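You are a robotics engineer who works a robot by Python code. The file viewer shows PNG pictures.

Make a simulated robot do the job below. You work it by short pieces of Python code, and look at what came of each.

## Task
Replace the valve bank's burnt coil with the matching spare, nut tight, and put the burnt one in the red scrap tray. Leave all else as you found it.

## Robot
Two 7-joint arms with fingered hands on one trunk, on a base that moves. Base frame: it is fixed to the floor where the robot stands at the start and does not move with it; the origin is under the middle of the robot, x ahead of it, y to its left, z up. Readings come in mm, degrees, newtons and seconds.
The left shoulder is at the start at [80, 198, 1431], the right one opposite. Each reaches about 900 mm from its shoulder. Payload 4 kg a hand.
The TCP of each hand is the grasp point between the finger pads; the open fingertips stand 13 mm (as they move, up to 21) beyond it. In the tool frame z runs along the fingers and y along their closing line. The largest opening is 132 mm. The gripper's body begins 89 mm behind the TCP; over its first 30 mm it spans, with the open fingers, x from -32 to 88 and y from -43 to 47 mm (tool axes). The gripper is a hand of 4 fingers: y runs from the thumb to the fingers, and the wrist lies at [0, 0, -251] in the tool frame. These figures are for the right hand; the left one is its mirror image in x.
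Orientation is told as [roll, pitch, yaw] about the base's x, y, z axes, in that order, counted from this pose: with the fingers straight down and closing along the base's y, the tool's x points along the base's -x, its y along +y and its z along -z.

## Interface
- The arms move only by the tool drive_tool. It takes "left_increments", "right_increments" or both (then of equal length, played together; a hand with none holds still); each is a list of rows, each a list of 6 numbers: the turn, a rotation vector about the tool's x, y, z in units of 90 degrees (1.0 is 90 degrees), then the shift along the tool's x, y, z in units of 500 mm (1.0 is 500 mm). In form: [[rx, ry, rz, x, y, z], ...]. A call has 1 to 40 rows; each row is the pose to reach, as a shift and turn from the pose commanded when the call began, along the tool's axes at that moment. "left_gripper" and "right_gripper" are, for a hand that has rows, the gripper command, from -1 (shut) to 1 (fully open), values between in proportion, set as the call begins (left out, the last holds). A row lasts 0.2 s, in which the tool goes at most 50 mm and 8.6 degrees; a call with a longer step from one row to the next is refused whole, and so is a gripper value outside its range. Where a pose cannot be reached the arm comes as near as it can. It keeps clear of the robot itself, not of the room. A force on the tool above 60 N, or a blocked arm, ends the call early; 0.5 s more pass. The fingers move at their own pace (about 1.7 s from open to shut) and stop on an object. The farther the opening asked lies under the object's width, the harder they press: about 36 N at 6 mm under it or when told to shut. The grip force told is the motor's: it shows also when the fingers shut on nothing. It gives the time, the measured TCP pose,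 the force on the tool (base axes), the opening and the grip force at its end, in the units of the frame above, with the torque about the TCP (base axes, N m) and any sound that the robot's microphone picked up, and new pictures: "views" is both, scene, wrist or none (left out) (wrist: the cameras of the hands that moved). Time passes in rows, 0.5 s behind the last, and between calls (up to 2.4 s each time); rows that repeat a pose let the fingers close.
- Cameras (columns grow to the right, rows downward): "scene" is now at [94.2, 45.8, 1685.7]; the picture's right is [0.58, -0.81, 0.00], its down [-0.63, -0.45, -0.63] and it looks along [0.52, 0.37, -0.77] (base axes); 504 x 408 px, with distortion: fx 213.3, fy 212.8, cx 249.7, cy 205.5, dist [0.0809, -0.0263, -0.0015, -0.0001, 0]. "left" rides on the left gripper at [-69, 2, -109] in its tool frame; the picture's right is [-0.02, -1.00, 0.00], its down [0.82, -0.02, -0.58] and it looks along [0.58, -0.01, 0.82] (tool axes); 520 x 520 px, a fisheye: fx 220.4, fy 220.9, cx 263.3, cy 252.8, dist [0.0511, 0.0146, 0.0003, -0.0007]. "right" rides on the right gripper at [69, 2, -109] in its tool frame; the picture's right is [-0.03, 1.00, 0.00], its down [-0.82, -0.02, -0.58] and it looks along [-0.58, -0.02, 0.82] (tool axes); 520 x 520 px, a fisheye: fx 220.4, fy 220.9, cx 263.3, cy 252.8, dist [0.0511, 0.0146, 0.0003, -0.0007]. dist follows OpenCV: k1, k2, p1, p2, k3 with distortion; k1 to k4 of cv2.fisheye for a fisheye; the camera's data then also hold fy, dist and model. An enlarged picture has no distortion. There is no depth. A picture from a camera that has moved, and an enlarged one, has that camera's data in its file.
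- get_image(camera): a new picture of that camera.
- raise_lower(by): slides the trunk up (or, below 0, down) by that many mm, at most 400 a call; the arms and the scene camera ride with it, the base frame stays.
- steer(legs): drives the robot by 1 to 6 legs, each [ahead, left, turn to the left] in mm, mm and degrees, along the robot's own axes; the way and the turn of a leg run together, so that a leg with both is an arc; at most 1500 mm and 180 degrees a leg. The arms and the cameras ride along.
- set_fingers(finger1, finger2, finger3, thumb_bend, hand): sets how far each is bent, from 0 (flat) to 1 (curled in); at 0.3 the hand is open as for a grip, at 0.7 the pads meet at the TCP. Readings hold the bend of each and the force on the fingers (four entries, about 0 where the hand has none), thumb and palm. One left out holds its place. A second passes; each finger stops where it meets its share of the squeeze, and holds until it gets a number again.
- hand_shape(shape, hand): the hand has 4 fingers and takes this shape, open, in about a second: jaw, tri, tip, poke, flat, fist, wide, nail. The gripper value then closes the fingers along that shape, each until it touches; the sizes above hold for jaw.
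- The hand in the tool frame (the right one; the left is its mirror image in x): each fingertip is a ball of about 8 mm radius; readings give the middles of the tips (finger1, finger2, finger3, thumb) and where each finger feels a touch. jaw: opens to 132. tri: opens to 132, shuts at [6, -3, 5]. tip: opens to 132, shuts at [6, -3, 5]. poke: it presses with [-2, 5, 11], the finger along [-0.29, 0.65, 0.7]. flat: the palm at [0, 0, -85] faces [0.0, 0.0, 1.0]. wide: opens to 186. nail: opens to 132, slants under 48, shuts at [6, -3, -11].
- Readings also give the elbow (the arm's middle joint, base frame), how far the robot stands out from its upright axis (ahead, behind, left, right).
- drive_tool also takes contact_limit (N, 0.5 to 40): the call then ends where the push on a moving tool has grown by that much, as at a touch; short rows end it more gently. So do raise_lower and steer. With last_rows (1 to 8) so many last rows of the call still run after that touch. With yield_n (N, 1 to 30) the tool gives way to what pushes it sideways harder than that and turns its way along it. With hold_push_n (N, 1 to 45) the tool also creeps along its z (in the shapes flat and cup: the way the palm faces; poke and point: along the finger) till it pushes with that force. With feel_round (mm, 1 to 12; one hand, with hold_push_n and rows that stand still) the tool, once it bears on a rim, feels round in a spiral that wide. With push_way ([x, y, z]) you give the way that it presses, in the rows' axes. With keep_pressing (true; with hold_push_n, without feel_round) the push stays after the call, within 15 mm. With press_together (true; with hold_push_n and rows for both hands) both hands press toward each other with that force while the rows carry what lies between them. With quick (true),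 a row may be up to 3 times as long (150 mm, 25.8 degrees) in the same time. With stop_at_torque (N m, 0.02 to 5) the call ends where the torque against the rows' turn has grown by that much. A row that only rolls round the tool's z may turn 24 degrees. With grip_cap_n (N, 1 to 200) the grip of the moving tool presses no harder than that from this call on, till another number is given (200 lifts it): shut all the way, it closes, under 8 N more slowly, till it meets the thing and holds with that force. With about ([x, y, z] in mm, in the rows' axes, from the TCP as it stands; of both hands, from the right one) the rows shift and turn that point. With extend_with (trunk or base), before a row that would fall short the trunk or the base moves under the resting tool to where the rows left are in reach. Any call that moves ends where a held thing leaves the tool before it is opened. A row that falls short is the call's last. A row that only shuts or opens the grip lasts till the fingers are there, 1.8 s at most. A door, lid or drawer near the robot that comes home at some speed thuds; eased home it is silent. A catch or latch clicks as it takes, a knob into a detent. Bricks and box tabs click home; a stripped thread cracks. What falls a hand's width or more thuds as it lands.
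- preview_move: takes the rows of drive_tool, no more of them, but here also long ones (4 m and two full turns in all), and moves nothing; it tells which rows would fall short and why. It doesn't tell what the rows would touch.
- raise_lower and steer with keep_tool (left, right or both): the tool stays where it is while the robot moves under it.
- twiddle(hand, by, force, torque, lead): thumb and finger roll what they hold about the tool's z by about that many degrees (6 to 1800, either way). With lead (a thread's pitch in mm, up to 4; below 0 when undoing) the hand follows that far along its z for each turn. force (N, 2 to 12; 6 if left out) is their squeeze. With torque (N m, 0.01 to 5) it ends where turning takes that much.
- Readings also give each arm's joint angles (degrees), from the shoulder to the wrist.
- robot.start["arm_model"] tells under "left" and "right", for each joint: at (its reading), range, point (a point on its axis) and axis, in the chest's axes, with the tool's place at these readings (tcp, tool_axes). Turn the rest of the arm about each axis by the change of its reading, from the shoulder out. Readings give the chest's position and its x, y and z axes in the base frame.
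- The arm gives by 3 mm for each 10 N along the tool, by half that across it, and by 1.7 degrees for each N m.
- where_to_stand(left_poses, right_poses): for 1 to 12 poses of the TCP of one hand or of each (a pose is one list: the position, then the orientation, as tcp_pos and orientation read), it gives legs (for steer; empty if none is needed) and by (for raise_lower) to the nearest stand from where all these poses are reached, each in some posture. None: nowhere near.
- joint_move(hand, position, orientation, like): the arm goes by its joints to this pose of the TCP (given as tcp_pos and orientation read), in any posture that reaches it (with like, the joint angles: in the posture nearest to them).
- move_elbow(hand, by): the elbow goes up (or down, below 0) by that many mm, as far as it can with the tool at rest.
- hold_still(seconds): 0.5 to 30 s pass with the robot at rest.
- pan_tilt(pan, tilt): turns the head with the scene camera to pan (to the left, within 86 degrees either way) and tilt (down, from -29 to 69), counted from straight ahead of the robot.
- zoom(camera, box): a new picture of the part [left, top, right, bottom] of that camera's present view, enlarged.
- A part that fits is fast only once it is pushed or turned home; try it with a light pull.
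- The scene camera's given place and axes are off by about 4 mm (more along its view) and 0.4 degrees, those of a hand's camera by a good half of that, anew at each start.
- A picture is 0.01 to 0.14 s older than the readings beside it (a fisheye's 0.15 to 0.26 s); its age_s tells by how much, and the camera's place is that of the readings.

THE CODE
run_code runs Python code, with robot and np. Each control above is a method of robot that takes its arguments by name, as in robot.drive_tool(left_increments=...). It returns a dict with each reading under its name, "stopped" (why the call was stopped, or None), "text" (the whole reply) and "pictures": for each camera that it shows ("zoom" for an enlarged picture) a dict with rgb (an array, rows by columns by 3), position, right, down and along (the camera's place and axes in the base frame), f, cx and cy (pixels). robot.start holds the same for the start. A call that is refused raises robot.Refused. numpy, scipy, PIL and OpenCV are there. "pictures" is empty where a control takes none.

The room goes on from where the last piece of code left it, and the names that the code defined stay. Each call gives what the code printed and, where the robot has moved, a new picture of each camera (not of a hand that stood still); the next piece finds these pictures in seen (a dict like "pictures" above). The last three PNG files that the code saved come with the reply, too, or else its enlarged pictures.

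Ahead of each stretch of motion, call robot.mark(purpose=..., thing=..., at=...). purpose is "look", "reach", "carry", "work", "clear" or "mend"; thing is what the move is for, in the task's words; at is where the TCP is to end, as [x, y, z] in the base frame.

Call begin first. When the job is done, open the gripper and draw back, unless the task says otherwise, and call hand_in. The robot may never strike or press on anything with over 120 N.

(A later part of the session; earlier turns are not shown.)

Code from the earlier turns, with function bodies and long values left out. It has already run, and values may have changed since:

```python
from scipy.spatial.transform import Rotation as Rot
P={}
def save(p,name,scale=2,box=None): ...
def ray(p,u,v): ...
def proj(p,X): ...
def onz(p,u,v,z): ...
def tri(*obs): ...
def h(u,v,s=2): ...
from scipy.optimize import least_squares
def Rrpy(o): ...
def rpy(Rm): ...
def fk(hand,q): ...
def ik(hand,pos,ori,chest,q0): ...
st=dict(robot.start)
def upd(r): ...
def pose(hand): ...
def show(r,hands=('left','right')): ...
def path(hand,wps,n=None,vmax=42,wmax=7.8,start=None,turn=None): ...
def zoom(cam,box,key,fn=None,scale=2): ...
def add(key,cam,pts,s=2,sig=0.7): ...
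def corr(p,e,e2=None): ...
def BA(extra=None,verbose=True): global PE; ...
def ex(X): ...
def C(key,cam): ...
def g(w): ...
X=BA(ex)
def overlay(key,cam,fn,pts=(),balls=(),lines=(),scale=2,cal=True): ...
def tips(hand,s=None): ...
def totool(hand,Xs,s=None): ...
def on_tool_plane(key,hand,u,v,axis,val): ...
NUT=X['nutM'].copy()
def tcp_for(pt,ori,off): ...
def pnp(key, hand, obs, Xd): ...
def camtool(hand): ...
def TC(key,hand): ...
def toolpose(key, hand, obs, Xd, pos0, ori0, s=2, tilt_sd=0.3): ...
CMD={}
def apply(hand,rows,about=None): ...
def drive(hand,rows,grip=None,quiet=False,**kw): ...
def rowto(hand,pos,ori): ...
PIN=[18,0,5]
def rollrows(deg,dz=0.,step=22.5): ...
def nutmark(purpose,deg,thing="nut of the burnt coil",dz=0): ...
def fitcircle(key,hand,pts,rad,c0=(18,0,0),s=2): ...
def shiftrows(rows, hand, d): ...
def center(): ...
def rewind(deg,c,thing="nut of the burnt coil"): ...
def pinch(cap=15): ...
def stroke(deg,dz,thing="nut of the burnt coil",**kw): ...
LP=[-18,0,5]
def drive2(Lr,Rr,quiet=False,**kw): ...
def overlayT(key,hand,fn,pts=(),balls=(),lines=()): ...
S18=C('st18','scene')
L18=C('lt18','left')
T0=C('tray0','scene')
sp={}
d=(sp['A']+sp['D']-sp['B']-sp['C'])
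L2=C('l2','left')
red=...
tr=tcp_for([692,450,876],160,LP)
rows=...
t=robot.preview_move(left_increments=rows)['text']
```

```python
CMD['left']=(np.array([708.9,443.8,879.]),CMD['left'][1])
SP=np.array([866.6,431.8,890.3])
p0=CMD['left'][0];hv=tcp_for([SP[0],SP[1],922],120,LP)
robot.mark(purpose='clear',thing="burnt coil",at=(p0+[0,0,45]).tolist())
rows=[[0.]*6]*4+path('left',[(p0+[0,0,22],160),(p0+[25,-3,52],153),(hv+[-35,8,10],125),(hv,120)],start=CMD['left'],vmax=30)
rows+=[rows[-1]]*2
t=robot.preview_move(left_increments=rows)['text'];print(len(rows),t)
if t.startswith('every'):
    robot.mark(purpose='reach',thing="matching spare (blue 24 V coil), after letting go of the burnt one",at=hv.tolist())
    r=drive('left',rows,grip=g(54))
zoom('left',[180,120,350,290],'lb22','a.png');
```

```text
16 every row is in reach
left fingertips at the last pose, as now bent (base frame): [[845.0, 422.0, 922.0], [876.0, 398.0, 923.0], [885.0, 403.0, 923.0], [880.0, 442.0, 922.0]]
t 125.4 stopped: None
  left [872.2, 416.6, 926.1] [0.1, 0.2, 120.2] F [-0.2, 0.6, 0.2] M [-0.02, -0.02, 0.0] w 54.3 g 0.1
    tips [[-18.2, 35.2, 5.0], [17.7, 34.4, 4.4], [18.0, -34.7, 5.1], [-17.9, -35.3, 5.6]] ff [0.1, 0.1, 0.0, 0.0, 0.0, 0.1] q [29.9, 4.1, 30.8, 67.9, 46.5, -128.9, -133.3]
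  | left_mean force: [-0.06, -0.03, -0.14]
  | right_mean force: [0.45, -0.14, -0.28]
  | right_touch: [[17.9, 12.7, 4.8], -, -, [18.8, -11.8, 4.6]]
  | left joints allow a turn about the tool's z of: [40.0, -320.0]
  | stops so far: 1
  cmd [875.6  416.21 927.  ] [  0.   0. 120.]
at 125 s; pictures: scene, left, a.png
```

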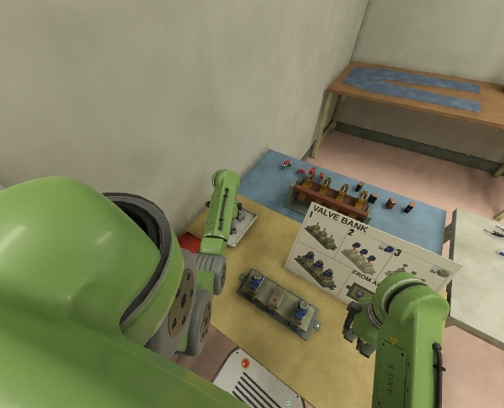

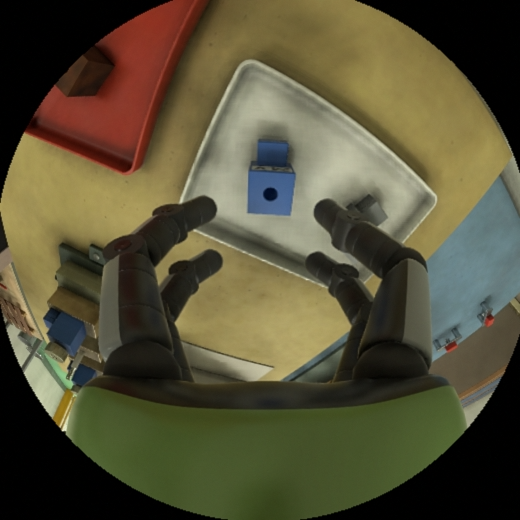

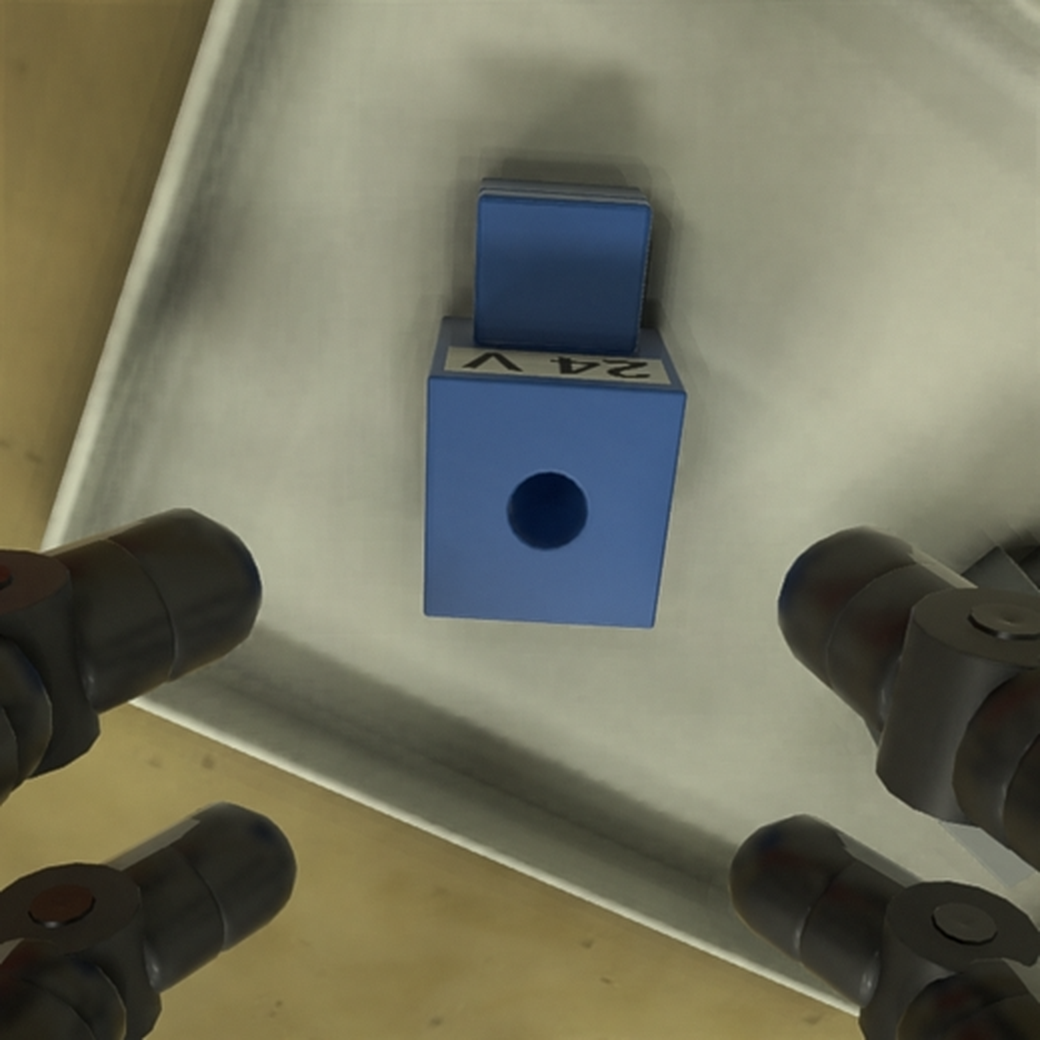

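```python
Rb=Rot.from_euler('z',3.3,degrees=True).as_matrix();O=np.array([NUT[0],NUT[1],950.1])
CM={k:(X[k]-O)@Rb for k in('TFR','TFL','TBR','TBL','BFR','BFL','CFR','CFL')};CM['hole']=np.zeros(3)
print({k:v.round(1).tolist() for k,v in CM.items()})
w=15.8
CM.update(TFR=np.array([-w,-w,0]),TFL=np.array([-w,w,0]),TBR=np.array([w,-w,0]),TBL=np.array([w,w,0]),BFR=np.array([-w,-w,-33.2]),BFL=np.array([-w,w,-33.2]),CFR=np.array([-33.6,-10.85,-17]),CFL=np.array([-33.6,10.85,-17]))
F0=np.diag([1.,-1,-1])   # coil axes in the left tool frame when square
def coilpose(key,obs,tilt_sd=3.):
    p=TC(key,'left');pts=np.array([CM[n] for n in obs]);uv=np.array([h(*v) for v in obs.values()])
    def f(e): return np.r_[(proj(p,pts@(Rot.from_rotvec(np.radians(e[3:])).as_matrix()@F0).T+e[:3])-uv).ravel(),e[3:5]/tilt_sd]
    s=least_squares(f,np.array([-18,0,10,0,0,0.]));return s.x,np.abs(s.fun).max()
b19=dict(TFR=(380,521),TFL=(693,530),TBR=(390,784),TBL=(659,790),BFR=(405,433),BFL=(654,440),CFR=(436,300),CFL=(642,306),hole=(529,670))
b20=dict(TFR=(378,520),TFL=(691,529),TBR=(389,783),TBL=(657,789),BFR=(405,433),BFL=(653,440),CFR=(436,300),CFL=(642,306),hole=(527,668))
s22=dict(TFR=(428,377),TFL=(686,393),TBR=(424,615),TBL=(654,628),BFR=(444,317),BFL=(657,329),CFR=(478,195),CFL=(652,205),hole=(547,511))
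eb=coilpose('lb19',b19,0.3);print('burnt seated',eb);print('burnt lifted',coilpose('lb20',b20,0.3))
es=coilpose('lb22',s22,0.3);print('spare',es,coilpose('lb22',s22,5))
for q in [(576,267),(641,218),(701,268),(635,319)]: print('grey',onz(S18,*h(*q),890))
for q in [(553,262),(601,224)]: print('grey conn',onz(S18,*h(*q),873))
for q in [(219,493),(548,688),(866,268)]: print('rim',onz(S18,*h(*q),873))
```

```text
{'TFR': [-15.7, -15.9, -0.0], 'TFL': [-15.7, 15.7, 0.1], 'TBR': [15.9, -15.9, 0.0], 'TBL': [16.0, 15.8, -0.2], 'BFR': [-15.7, -15.7, -33.3], 'BFL': [-15.7, 15.6, -33.0], 'CFR': [-33.6, -10.8, -16.7], 'CFL': [-33.5, 10.9, -17.3], 'hole': [0.0, 0.0, 0.0]}
burnt seated (array([-18.15,  -1.9 , -10.95,  -0.21,   0.27,  -0.11]), np.float64(1.1123865252315))
burnt lifted (array([-18.13,  -1.74, -10.65,  -0.12,   0.32,  -0.01]), np.float64(1.0726338290312114))
spare (array([-16.87,  -4.53,  37.29,   0.  ,  -0.13,   1.56]), np.float64(1.03764705276609)) (array([-16.8 ,  -4.53,  37.41,   0.01,  -0.38,   1.55]), np.float64(1.0689891696782752))
grey [941.51 453.72 890.  ]
grey [971.37 448.38 890.  ]
grey [966.   418.35 890.  ]
grey [935.76 423.78 890.  ]
grey conn [947.95 470.41 873.  ]
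grey conn [971.04 466.96 873.  ]
rim [808.96 501.39 873.  ]
rim [815.47 367.32 873.  ]
rim [1009.33  379.04  873.  ]
at 125 s; pictures: none, as the robot has not moved
```

```python
e=es[0];p0,Rm0=CMD['left'];ctop=p0+Rm0@e[:3];yaw=rpy(Rm0)[2]-e[5];print(ctop,yaw)
tg=tcp_for(ctop,yaw,[-18.1,-1.5,-10.5])
robot.mark(purpose='reach',thing="matching spare (blue 24 V coil)",at=tg.tolist())
rows=path('left',[(tg+[0,0,26],yaw),(tg,yaw)],start=CMD['left'],vmax=12)
r=drive('left',rows,grip=g(50),quiet=True);print(r['stopped'],r['left_wrist_force'],r['left_finger forces'])
if not r['stopped']:
    r=drive('left',[[0.]*6]*8,grip=-1,grip_cap_n=20)
zoom('left',[170,110,360,300],'lb23','a.png');
```

```text
[871.09 433.08 889.71] 118.43753942770985
None [0.2, 0.4, 0.2] [0.0, 0.0, 0.0, 0.0, 0.0, 0.1]
t 129.5 stopped: None
  left [873.0, 416.0, 879.0] [0.1, 0.3, 118.8] F [-0.2, -0.1, -0.4] M [-0.03, 0.02, 0.01] w 18.7 g 20.0
    tips [[-17.8, 21.7, 4.7], [18.0, 4.8, 3.7], [18.3, -4.2, 4.1], [-17.2, -20.7, 4.2]] ff [18.1, 0.0, 0.1, 0.0, 18.0, 0.0] q [29.9, 7.4, 23.5, 64.5, 39.7, -117.3, -141.4]
  | left_mean force: [-0.04, -0.01, 0.1]
  | left_touch: [[-18.0, 15.9, 4.2], -, -, [-18.1, -16.2, 5.5]]
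  | right_mean force: [0.05, 0.08, -0.34]
  | right_touch: [[17.6, 12.5, 5.5], -, -, [18.9, -11.8, 4.6]]
  | left joints allow a turn about the tool's z of: [30.0, -320.0]
  | stops so far: 1
  cmd [878.39 416.45 879.21] [  0.     0.   118.44]
at 130 s; pictures: scene, left, a.png
```

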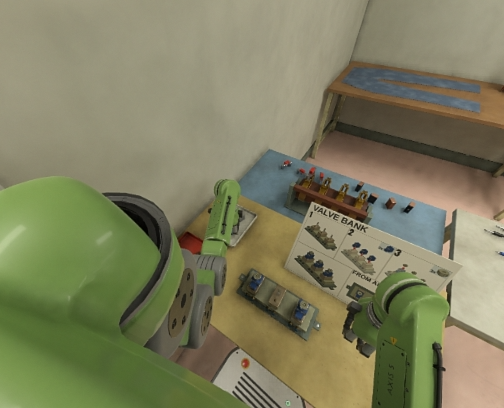

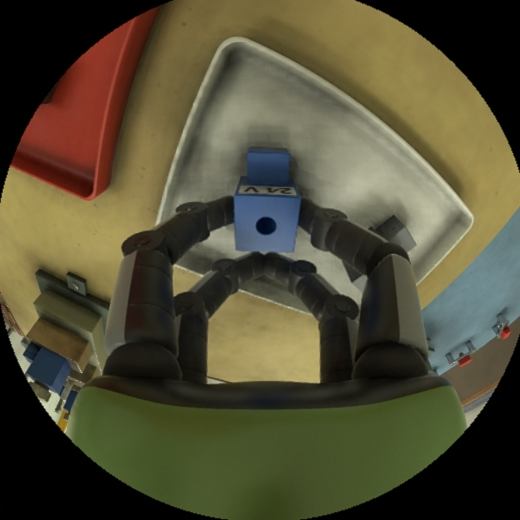

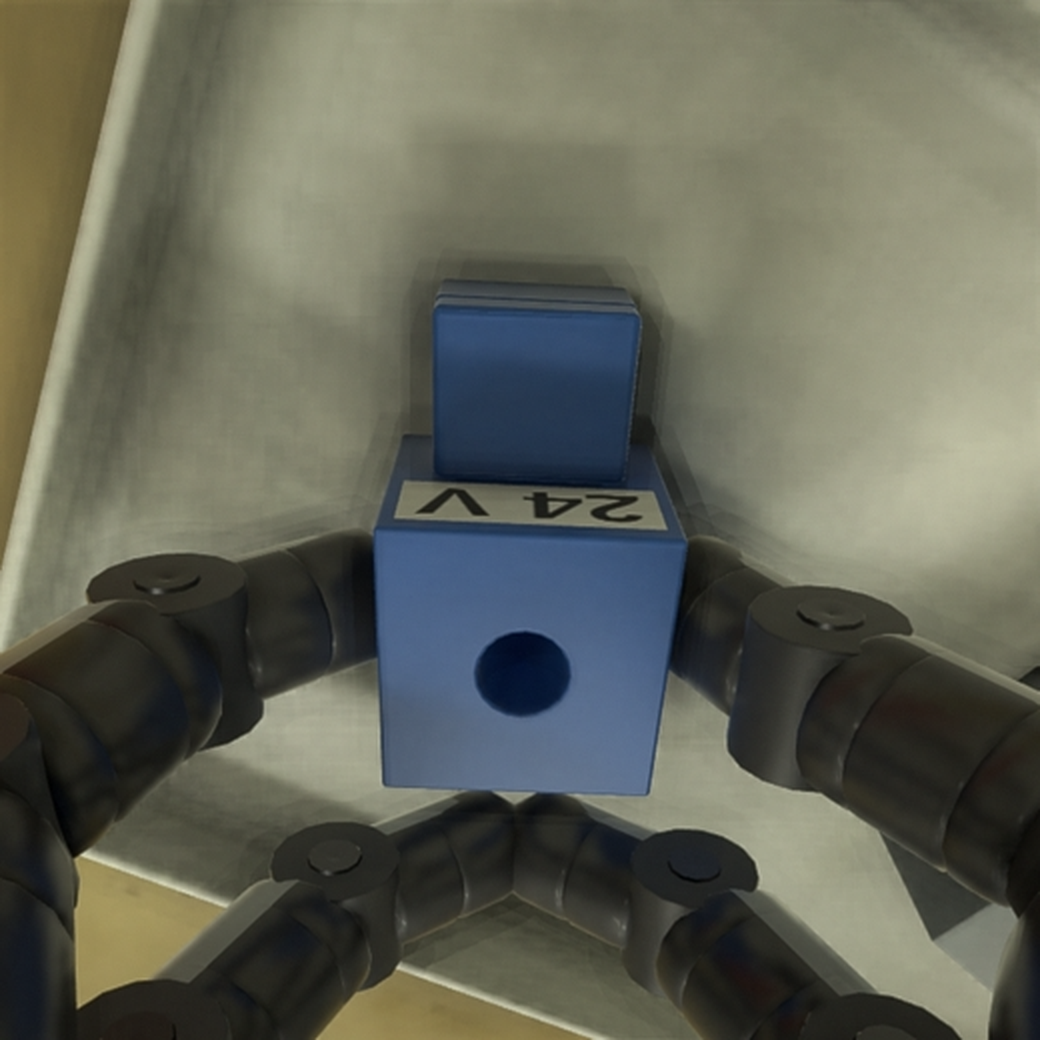

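```python
p0=CMD['left'][0];ab=np.array([761.35,108.2,999])
rows=path('left',[(p0+[0,0,30],None),([860,375,965],132),([815,270,1012],162),([780,160,1014],180),(ab,183.3)],start=CMD['left'],vmax=34)
rows+=[rows[-1]]*3
t=robot.preview_move(left_increments=rows)['text'];print(len(rows),t)
if t.startswith('every'):
    robot.mark(purpose='carry',thing="matching spare (blue 24 V coil)",at=ab.tolist())
    r=drive('left',rows)
zoom('left',[170,110,360,300],'lb24','a.png');zoom('right',[220,285,310,375],'rb24','b.png');
```

```text
17 every row is in reach
left fingertips at the last pose, as now bent (base frame): [[742.0, 86.0, 994.0], [777.0, 104.0, 995.0], [776.0, 114.0, 995.0], [739.0, 128.0, 994.0]]
t 133.0 stopped: None
  left [758.1, 107.5, 998.4] [0.1, 0.0, -176.6] F [0.3, 1.2, -1.5] M [-0.02, -0.01, 0.0] w 18.7 g 19.7
    tips [[-17.8, 21.7, 4.7], [18.0, 4.8, 3.7], [18.3, -4.2, 4.1], [-17.2, -20.7, 4.2]] ff [18.0, 0.0, 0.0, 0.1, 17.9, 0.0] q [-17.9, -50.8, 80.3, 77.6, 51.3, -136.2, -17.2]
  | left_mean force: [0.01, -0.16, -1.03]
  | left_touch: [[-17.9, 15.9, 5.2], -, -, [-18.8, -17.0, 4.4]]
  | right_mean force: [0.06, 0.02, -0.51]
  | right_touch: [[18.1, 11.6, 5.8], -, -, [19.6, -11.9, 5.5]]
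  | left joints allow a turn about the tool's z of: [170.0, -190.0]
  | stops so far: 1
  cmd [761.35 108.2  999.  ] [   0.     0.  -176.7]
at 133 s; pictures: scene, left, a.png, b.png
```

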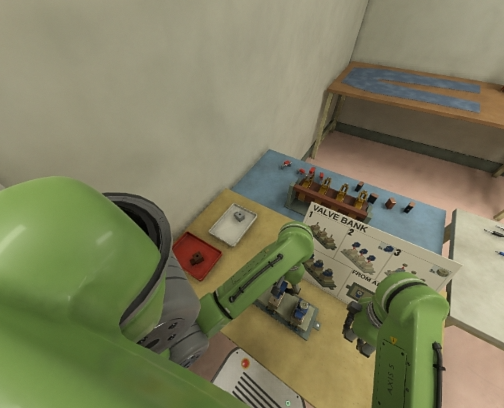

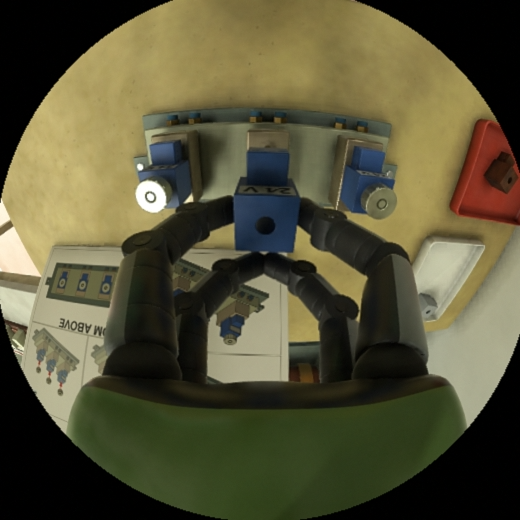

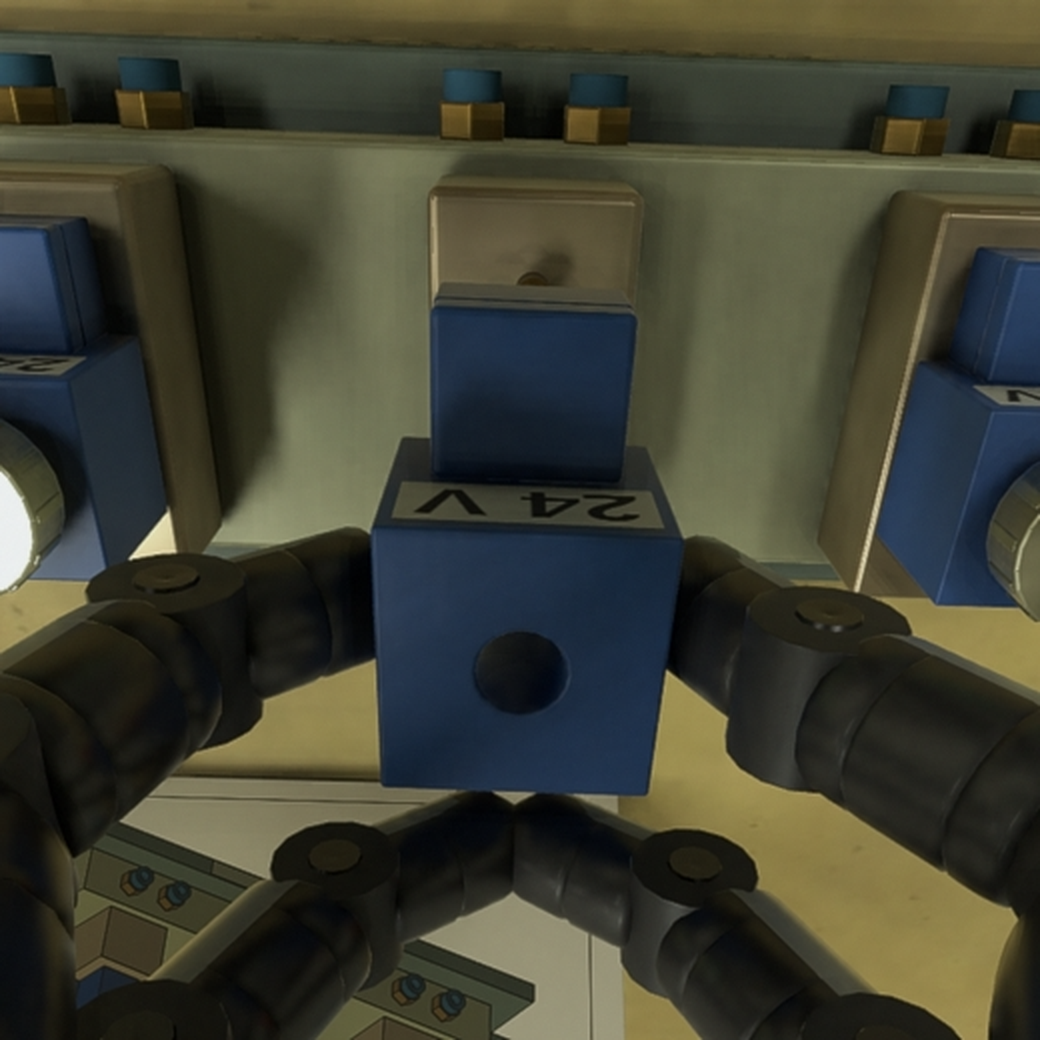

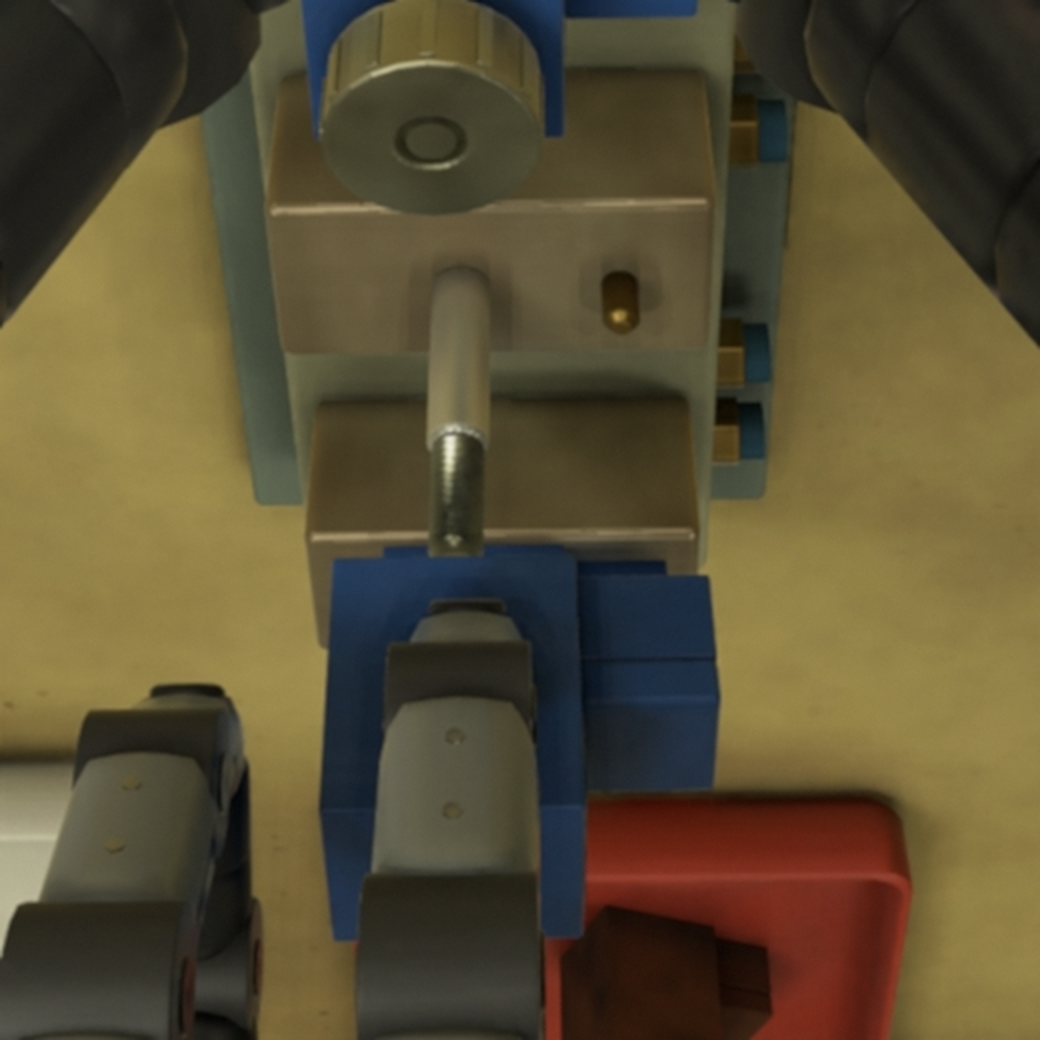

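```python
P['l24']=seen['left']
zoom('left',[125,150,195,220],'ln24a','a.png');zoom('left',[340,150,410,220],'ln24b','b.png')
s24=dict(TFR=(373,528),TFL=(683,538),TBR=(382,786),TBL=(651,794),BFR=(402,438),BFL=(648,447),CFR=(432,307),CFL=(636,315),hole=(521,672))
es=coilpose('lb24',s24,1);print(es)
```

```text
(array([-17.32,  -1.08, -10.39,  -0.09,   0.56,   0.32]), np.float64(1.1271230005264101))
at 133 s; pictures: a.png, b.png
```

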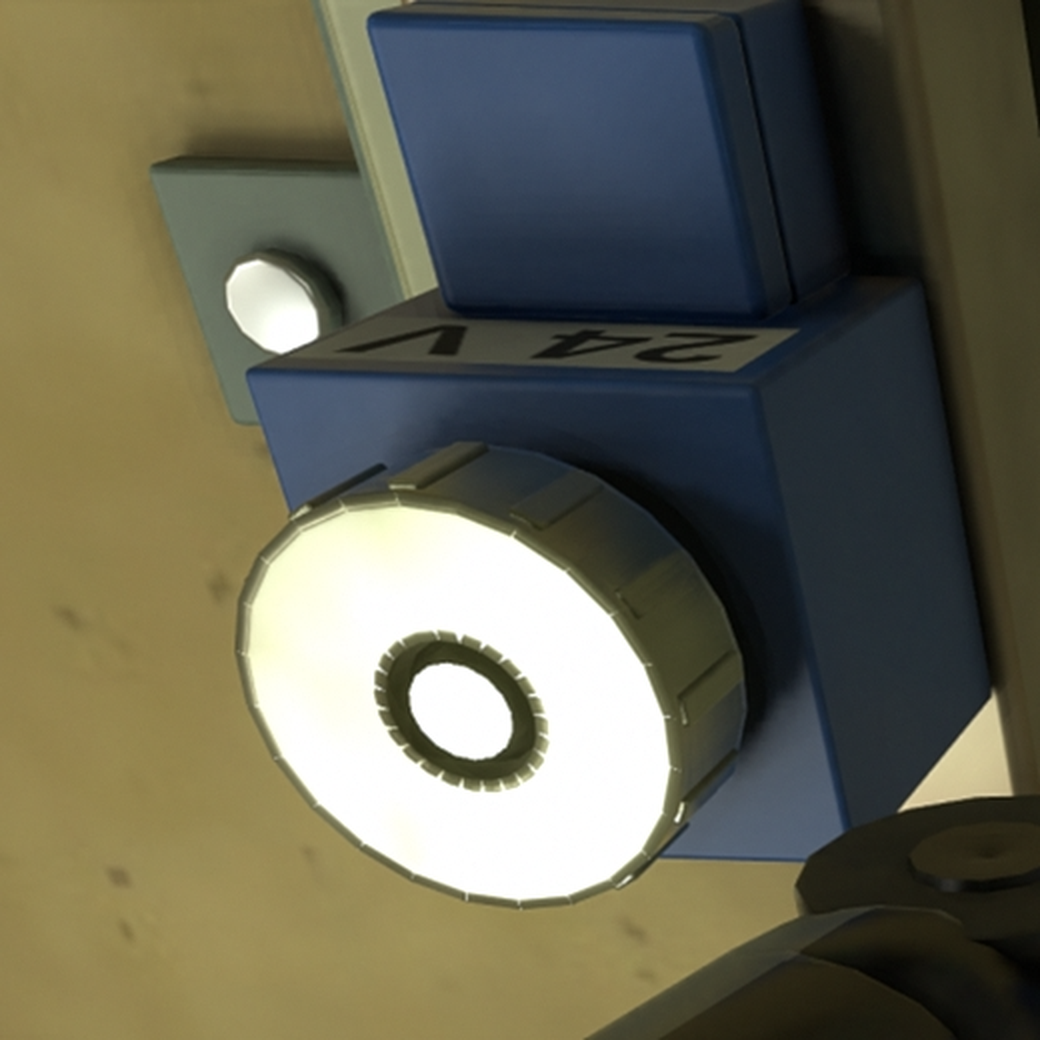

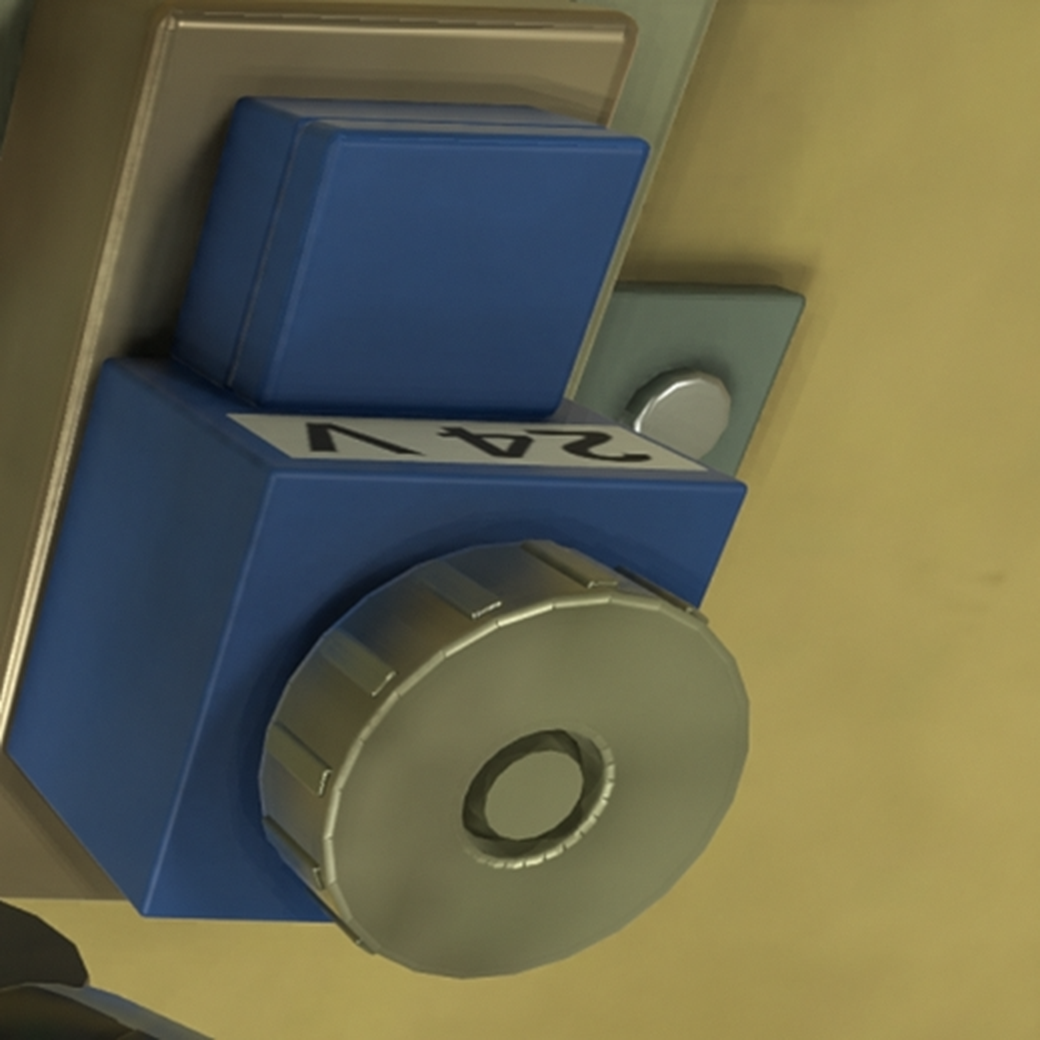

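```python
def multipose(hand,obs,pos0,ori0,tilt_sd=0.3):
    Rm0=Rrpy(ori0);ps={k:TC(k,hand) for k in {o[0] for o in obs}}
    def f(e):
        Rm=Rot.from_rotvec(np.radians(e[3:])).as_matrix()@Rm0
        return np.r_[np.concatenate([(proj(ps[k],(X[n]-pos0-e[:3])@Rm)[0]-h(u,v))*500/ps[k]['f'] for k,n,u,v in obs]),e[3:5]/tilt_sd]
    sol=least_squares(f,np.zeros(6));e=sol.x
    return np.array(pos0)+e[:3],Rot.from_rotvec(np.radians(e[3:])).as_matrix()@Rm0,sol.fun
obs=[('ln24a','nutR',461,710),('ln24a','boltR',273,305),('ln24b','nutL',533,795),('ln24b','boltL',685,418),('lb24','kFR',433,193),('lb24','kFL',639,199)]
pp,Rm,res=multipose('left',obs,CMD['left'][0],[0,0,183.3]);print(pp,rpy(Rm),res)
e=es[0];Rc=Rm@Rot.from_rotvec(np.radians(e[3:])).as_matrix()@F0;top=pp+Rm@e[:3];bot=top+Rc@[0,0,-33.2]
print('top',top,'bottom',bot,'stem',NUT,(X['nutL']+X['nutR'])/2,'coil rpy',Rot.from_matrix(Rc).as_euler('xyz',degrees=True))
```

```text
[760.45 106.66 999.26] [   0.13    0.19 -176.67] [-0.37  0.09  0.91 -0.4   1.12 -0.13 -1.15 -0.08 -0.54 -0.32 -0.12  0.69 -0.41 -0.64]
top [ 743.06  106.75 1009.58] bottom [743.5  106.65 976.39] stem [743.88 107.86 965.66] [743.95 108.01 965.61] coil rpy [-0.22 -0.75  3.02]
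at 133 s; pictures: none, as the robot has not moved
```

```python
p0=CMD['left'][0].copy();d=np.array([0.4,1.2,0])
robot.mark(purpose='carry',thing="matching spare (blue 24 V coil)",at=(p0+d-[0,0,59.5]).tolist())
zs=[2,5,8,11,14,18,22,26,30,34,38,42,46]
rows=[rowto('left',p0+d*min(1,(i+1)/2)-[0,0,z],183.5) for i,z in enumerate(zs)]
r=drive('left',rows,contact_limit=5)
zoom('left',[170,110,360,300],'lb25','a.png');zoom('right',[225,280,305,360],'rb25','b.png');
```

```text
t 136.0 stopped: None
  left [758.6, 108.5, 953.6] [0.1, 0.0, -176.2] F [-0.6, -0.9, -0.8] M [-0.03, -0.04, -0.03] w 18.7 g 19.5
    tips [[-17.8, 21.7, 4.7], [18.0, 4.8, 3.7], [18.3, -4.2, 4.1], [-17.2, -20.7, 4.2]] ff [18.1, 0.0, 0.0, 0.0, 17.9, 0.0] q [-17.5, -46.8, 71.5, 77.0, 45.2, -127.1, -23.2]
  | left_touch: [[-17.7, 16.1, 5.0], -, -, [-18.9, -15.4, 5.2]]
  | right_touch: [[17.7, 11.2, 5.4], -, -, [19.2, -12.4, 5.2]]
  | left joints allow a turn about the tool's z of: [170.0, -200.0]
  | stops so far: 1
  cmd [761.75 109.4  953.  ] [   0.     0.  -176.5]
at 136 s; pictures: scene, left, a.png, b.png
```

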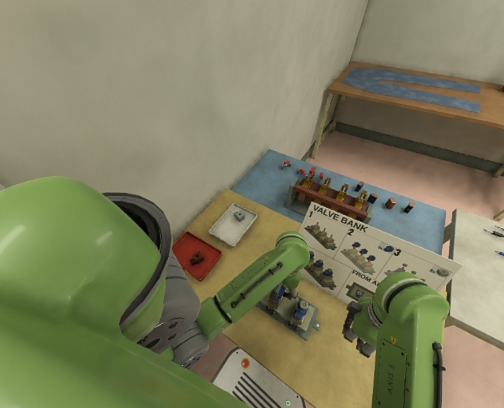

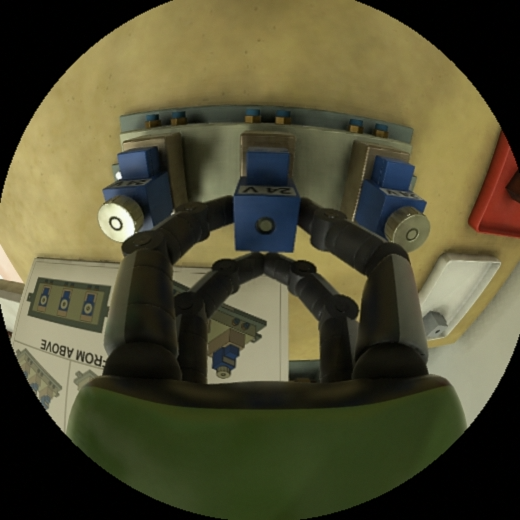

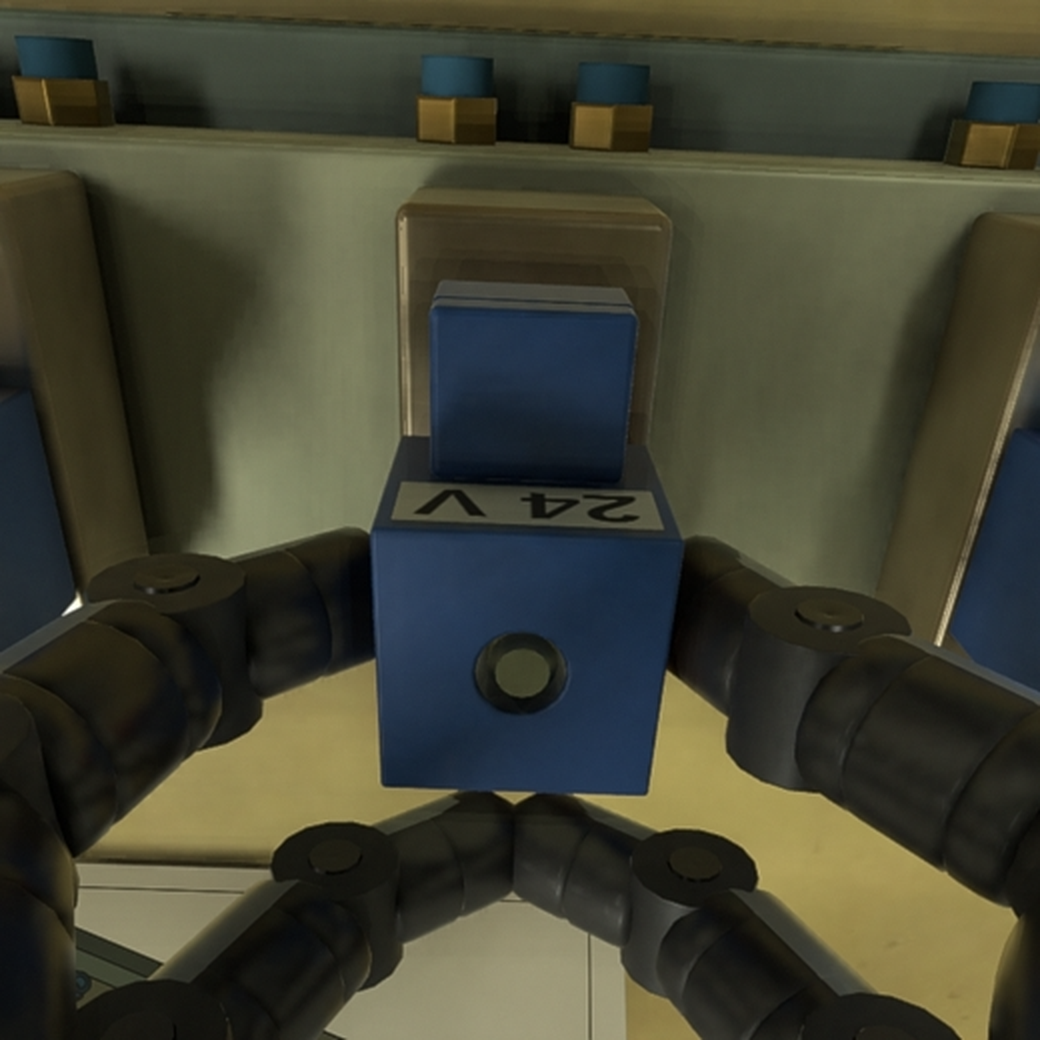

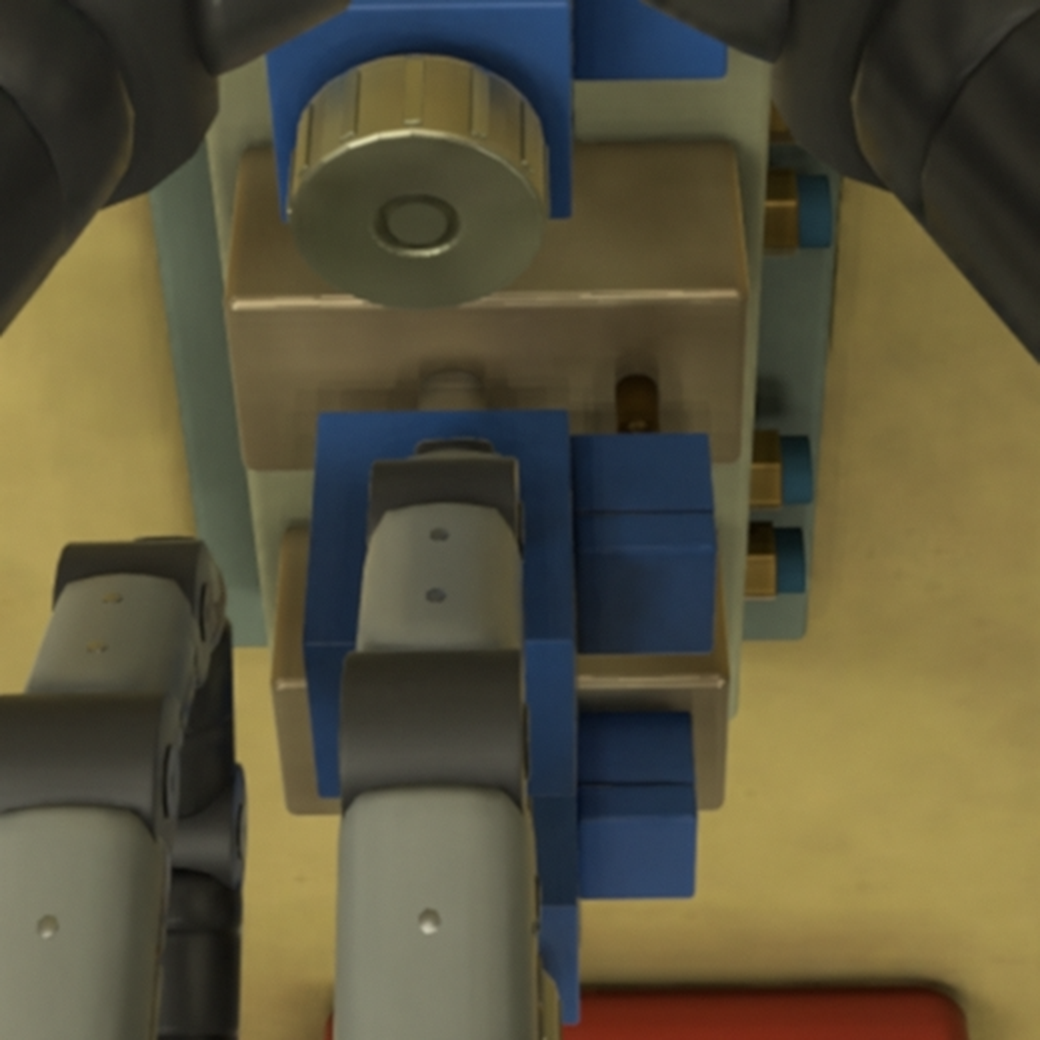

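```python
robot.mark(purpose='work',thing="matching spare (blue 24 V coil)",at=(CMD['left'][0]-[0,0,13.5]).tolist())
r=drive('left',[[0,0,0,0,0,z/500] for z in (3,6,9,11,13,14.5,16,17.5,19)],contact_limit=8)
zoom('left',[170,110,360,300],'lb26','a.png');zoom('right',[225,280,305,360],'rb26','b.png');
```

```text
t 138.4 stopped: stopped in row 9 (left hand): the force on the tool changed by as much as was asked; the commanded pose now lies on the row's line, as far along as the tool got
  left [759.7, 108.7, 940.8] [0.1, -0.1, -176.2] F [-0.8, -0.7, -0.3] M [0.04, 0.02, -0.01] w 18.9 g 20.2
    tips [[-17.8, 21.7, 4.7], [18.0, 4.8, 3.7], [18.3, -4.2, 4.1], [-17.2, -20.7, 4.2]] ff [19.2, 0.0, 0.0, 0.0, 19.4, 0.0] q [-17.5, -45.7, 69.3, 76.4, 43.6, -124.5, -24.9]
  | left_touch: [[-18.3, 15.2, 4.5], -, -, [-18.8, -16.2, 4.8]]
  | right_touch: [[18.2, 12.3, 5.4], -, -, [19.1, -10.5, 5.1]]
  | left joints allow a turn about the tool's z of: [160.0, -200.0]
  | stops so far: 1
  | stopped in row 9 (left hand): the force on the tool changed by as much as was asked; the commanded pose now lies on the row's line, as far along as the tool got
  cmd [761.75 109.4  934.  ] [   0.     0.  -176.5]
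at 138 s; pictures: scene, left, a.png, b.png
```

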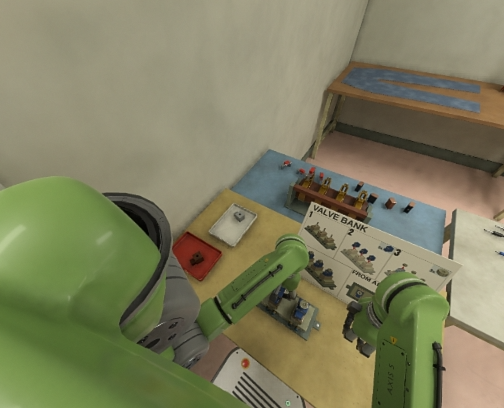

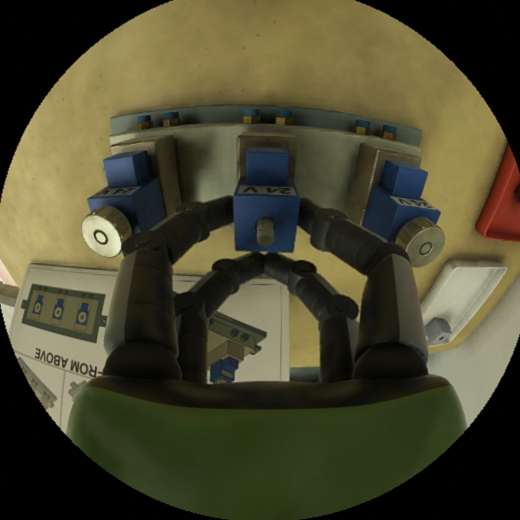

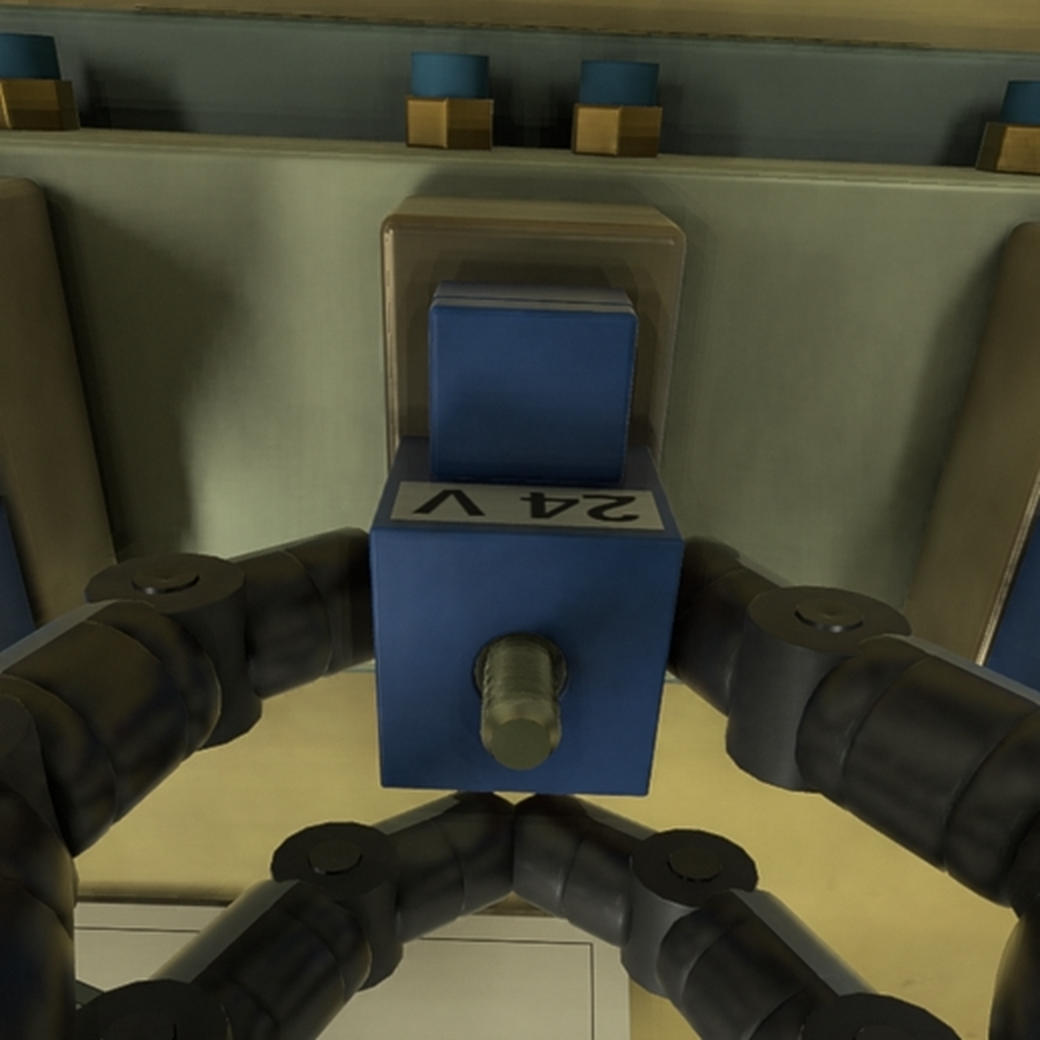

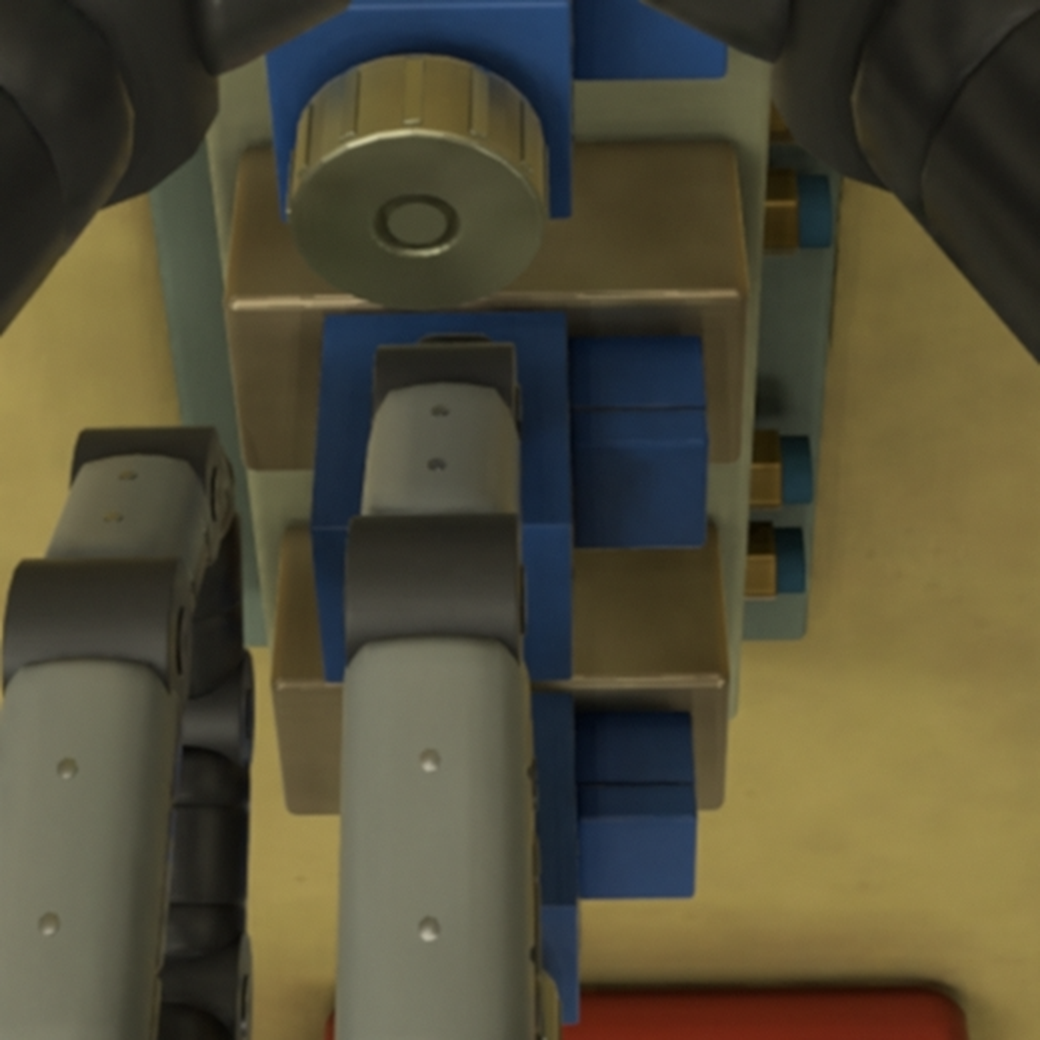

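```python
CMD['left']=(np.array([761.75,109.4,940.5]),CMD['left'][1])
p0=CMD['left'][0]
Lr=[[0.]*6]*4+path('left',[(p0+[0,0,30],None),(p0+[4,8,58],None),([790,200,1018],182),([782,305,1018],181)],start=CMD['left'],vmax=26)
hv=tcp_for([744.6,106.3,985],250,PIN)
Rr=[[0.]*6]*6+path('right',[([741,0,1030],180),(hv+[0,-12,18],240),(hv,250)],start=CMD['right'],vmax=20,wmax=8)
n=max(len(Lr),len(Rr))+3;Lr+=[Lr[-1]]*(n-len(Lr));Rr+=[Rr[-1]]*(n-len(Rr))
print([ (round((CMD['left'][0]+CMD['left'][1]@np.array(a[3:])*500)[1]),round((CMD['right'][0]+CMD['right'][1]@np.array(b[3:])*500)[1])) for a,b in zip(Lr,Rr)])
t=robot.preview_move(left_increments=Lr,right_increments=Rr)['text'];print(n,t)
if t.startswith('every'):
    robot.mark(purpose='carry',thing="nut (left hand lets go of the spare and draws back)",at=hv.tolist())
    r=drive2(Lr,Rr,left_gripper=g(54))
    zoom('right',[170,110,360,300],'rb27','a.png');zoom('left',[20,130,130,240],'lb27','b.png')
```

```text
[(109, -105), (109, -105), (109, -105), (109, -105), (109, -105), (109, -105), (114, -101), (124, -94), (143, -84), (168, -74), (192, -64), (214, -55), (237, -45), (259, -35), (282, -25), (297, -14), (305, -4), (305, 6), (305, 16), (305, 27), (305, 38), (305, 48), (305, 59), (305, 69), (305, 80), (305, 86), (305, 89), (305, 89), (305, 89), (305, 89)]
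30 every row is in reach
left fingertips at the last pose, as now bent (base frame): [[761.0, 284.0, 1011.0], [796.0, 300.0, 1012.0], [796.0, 310.0, 1012.0], [760.0, 326.0, 1011.0]]
right fingertips at the last pose, as now bent (base frame): [[760.0, 100.0, 986.0], [734.0, 71.0, 986.0], [725.0, 74.0, 987.0], [728.0, 112.0, 986.0]]
t 143.0 stopped: stopped in row 14 (left hand): the arm was blocked (arm near the robot's body); the commanded pose is now the measured one
  left [787.0, 217.7, 1017.0] [0.8, 0.0, -178.1] F [0.1, 0.2, 0.3] M [-0.01, -0.01, -0.02] w 54.3 g 0.0
    tips [[-17.6, 35.9, 4.6], [18.4, 35.5, 4.5], [18.4, -35.4, 4.6], [-17.8, -34.7, 5.2]] ff [0.0, 0.0, 0.1, 0.0, 0.0, 0.0] q [4.9, -46.9, 81.6, 75.7, 56.9, -142.9, -36.3]
  right [741.3, -54.1, 1036.9] [0.4, 0.3, 137.5] F [-0.2, 0.3, -0.8] M [0.0, -0.03, 0.02] w 12.3 g 15.3
    tips [[18.0, 16.7, 4.9], [-18.0, 2.9, 4.5], [-18.1, -7.2, 4.2], [17.8, -16.7, 4.8]] ff [13.5, 0.0, 0.0, 0.0, 13.5, 0.1] q [-30.0, -50.1, 86.8, 75.7, 119.5, 147.8, -78.0]
  | right_touch: [[17.3, 11.9, 5.3], -, -, [19.1, -12.1, 5.0]]
  | left joints allow a turn about the tool's z of: [150.0, -210.0]
  | right joints allow a turn about the tool's z of: [260.0, -100.0]
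  | stops so far: 2
  | stopped in row 14 (left hand): the arm was blocked (arm near the robot's body); the commanded pose is now the measured one
  cmd [ 782.  305. 1018.] [738.44  89.39 990.  ]
at 143 s; pictures: scene, right, left, a.png, b.png
```

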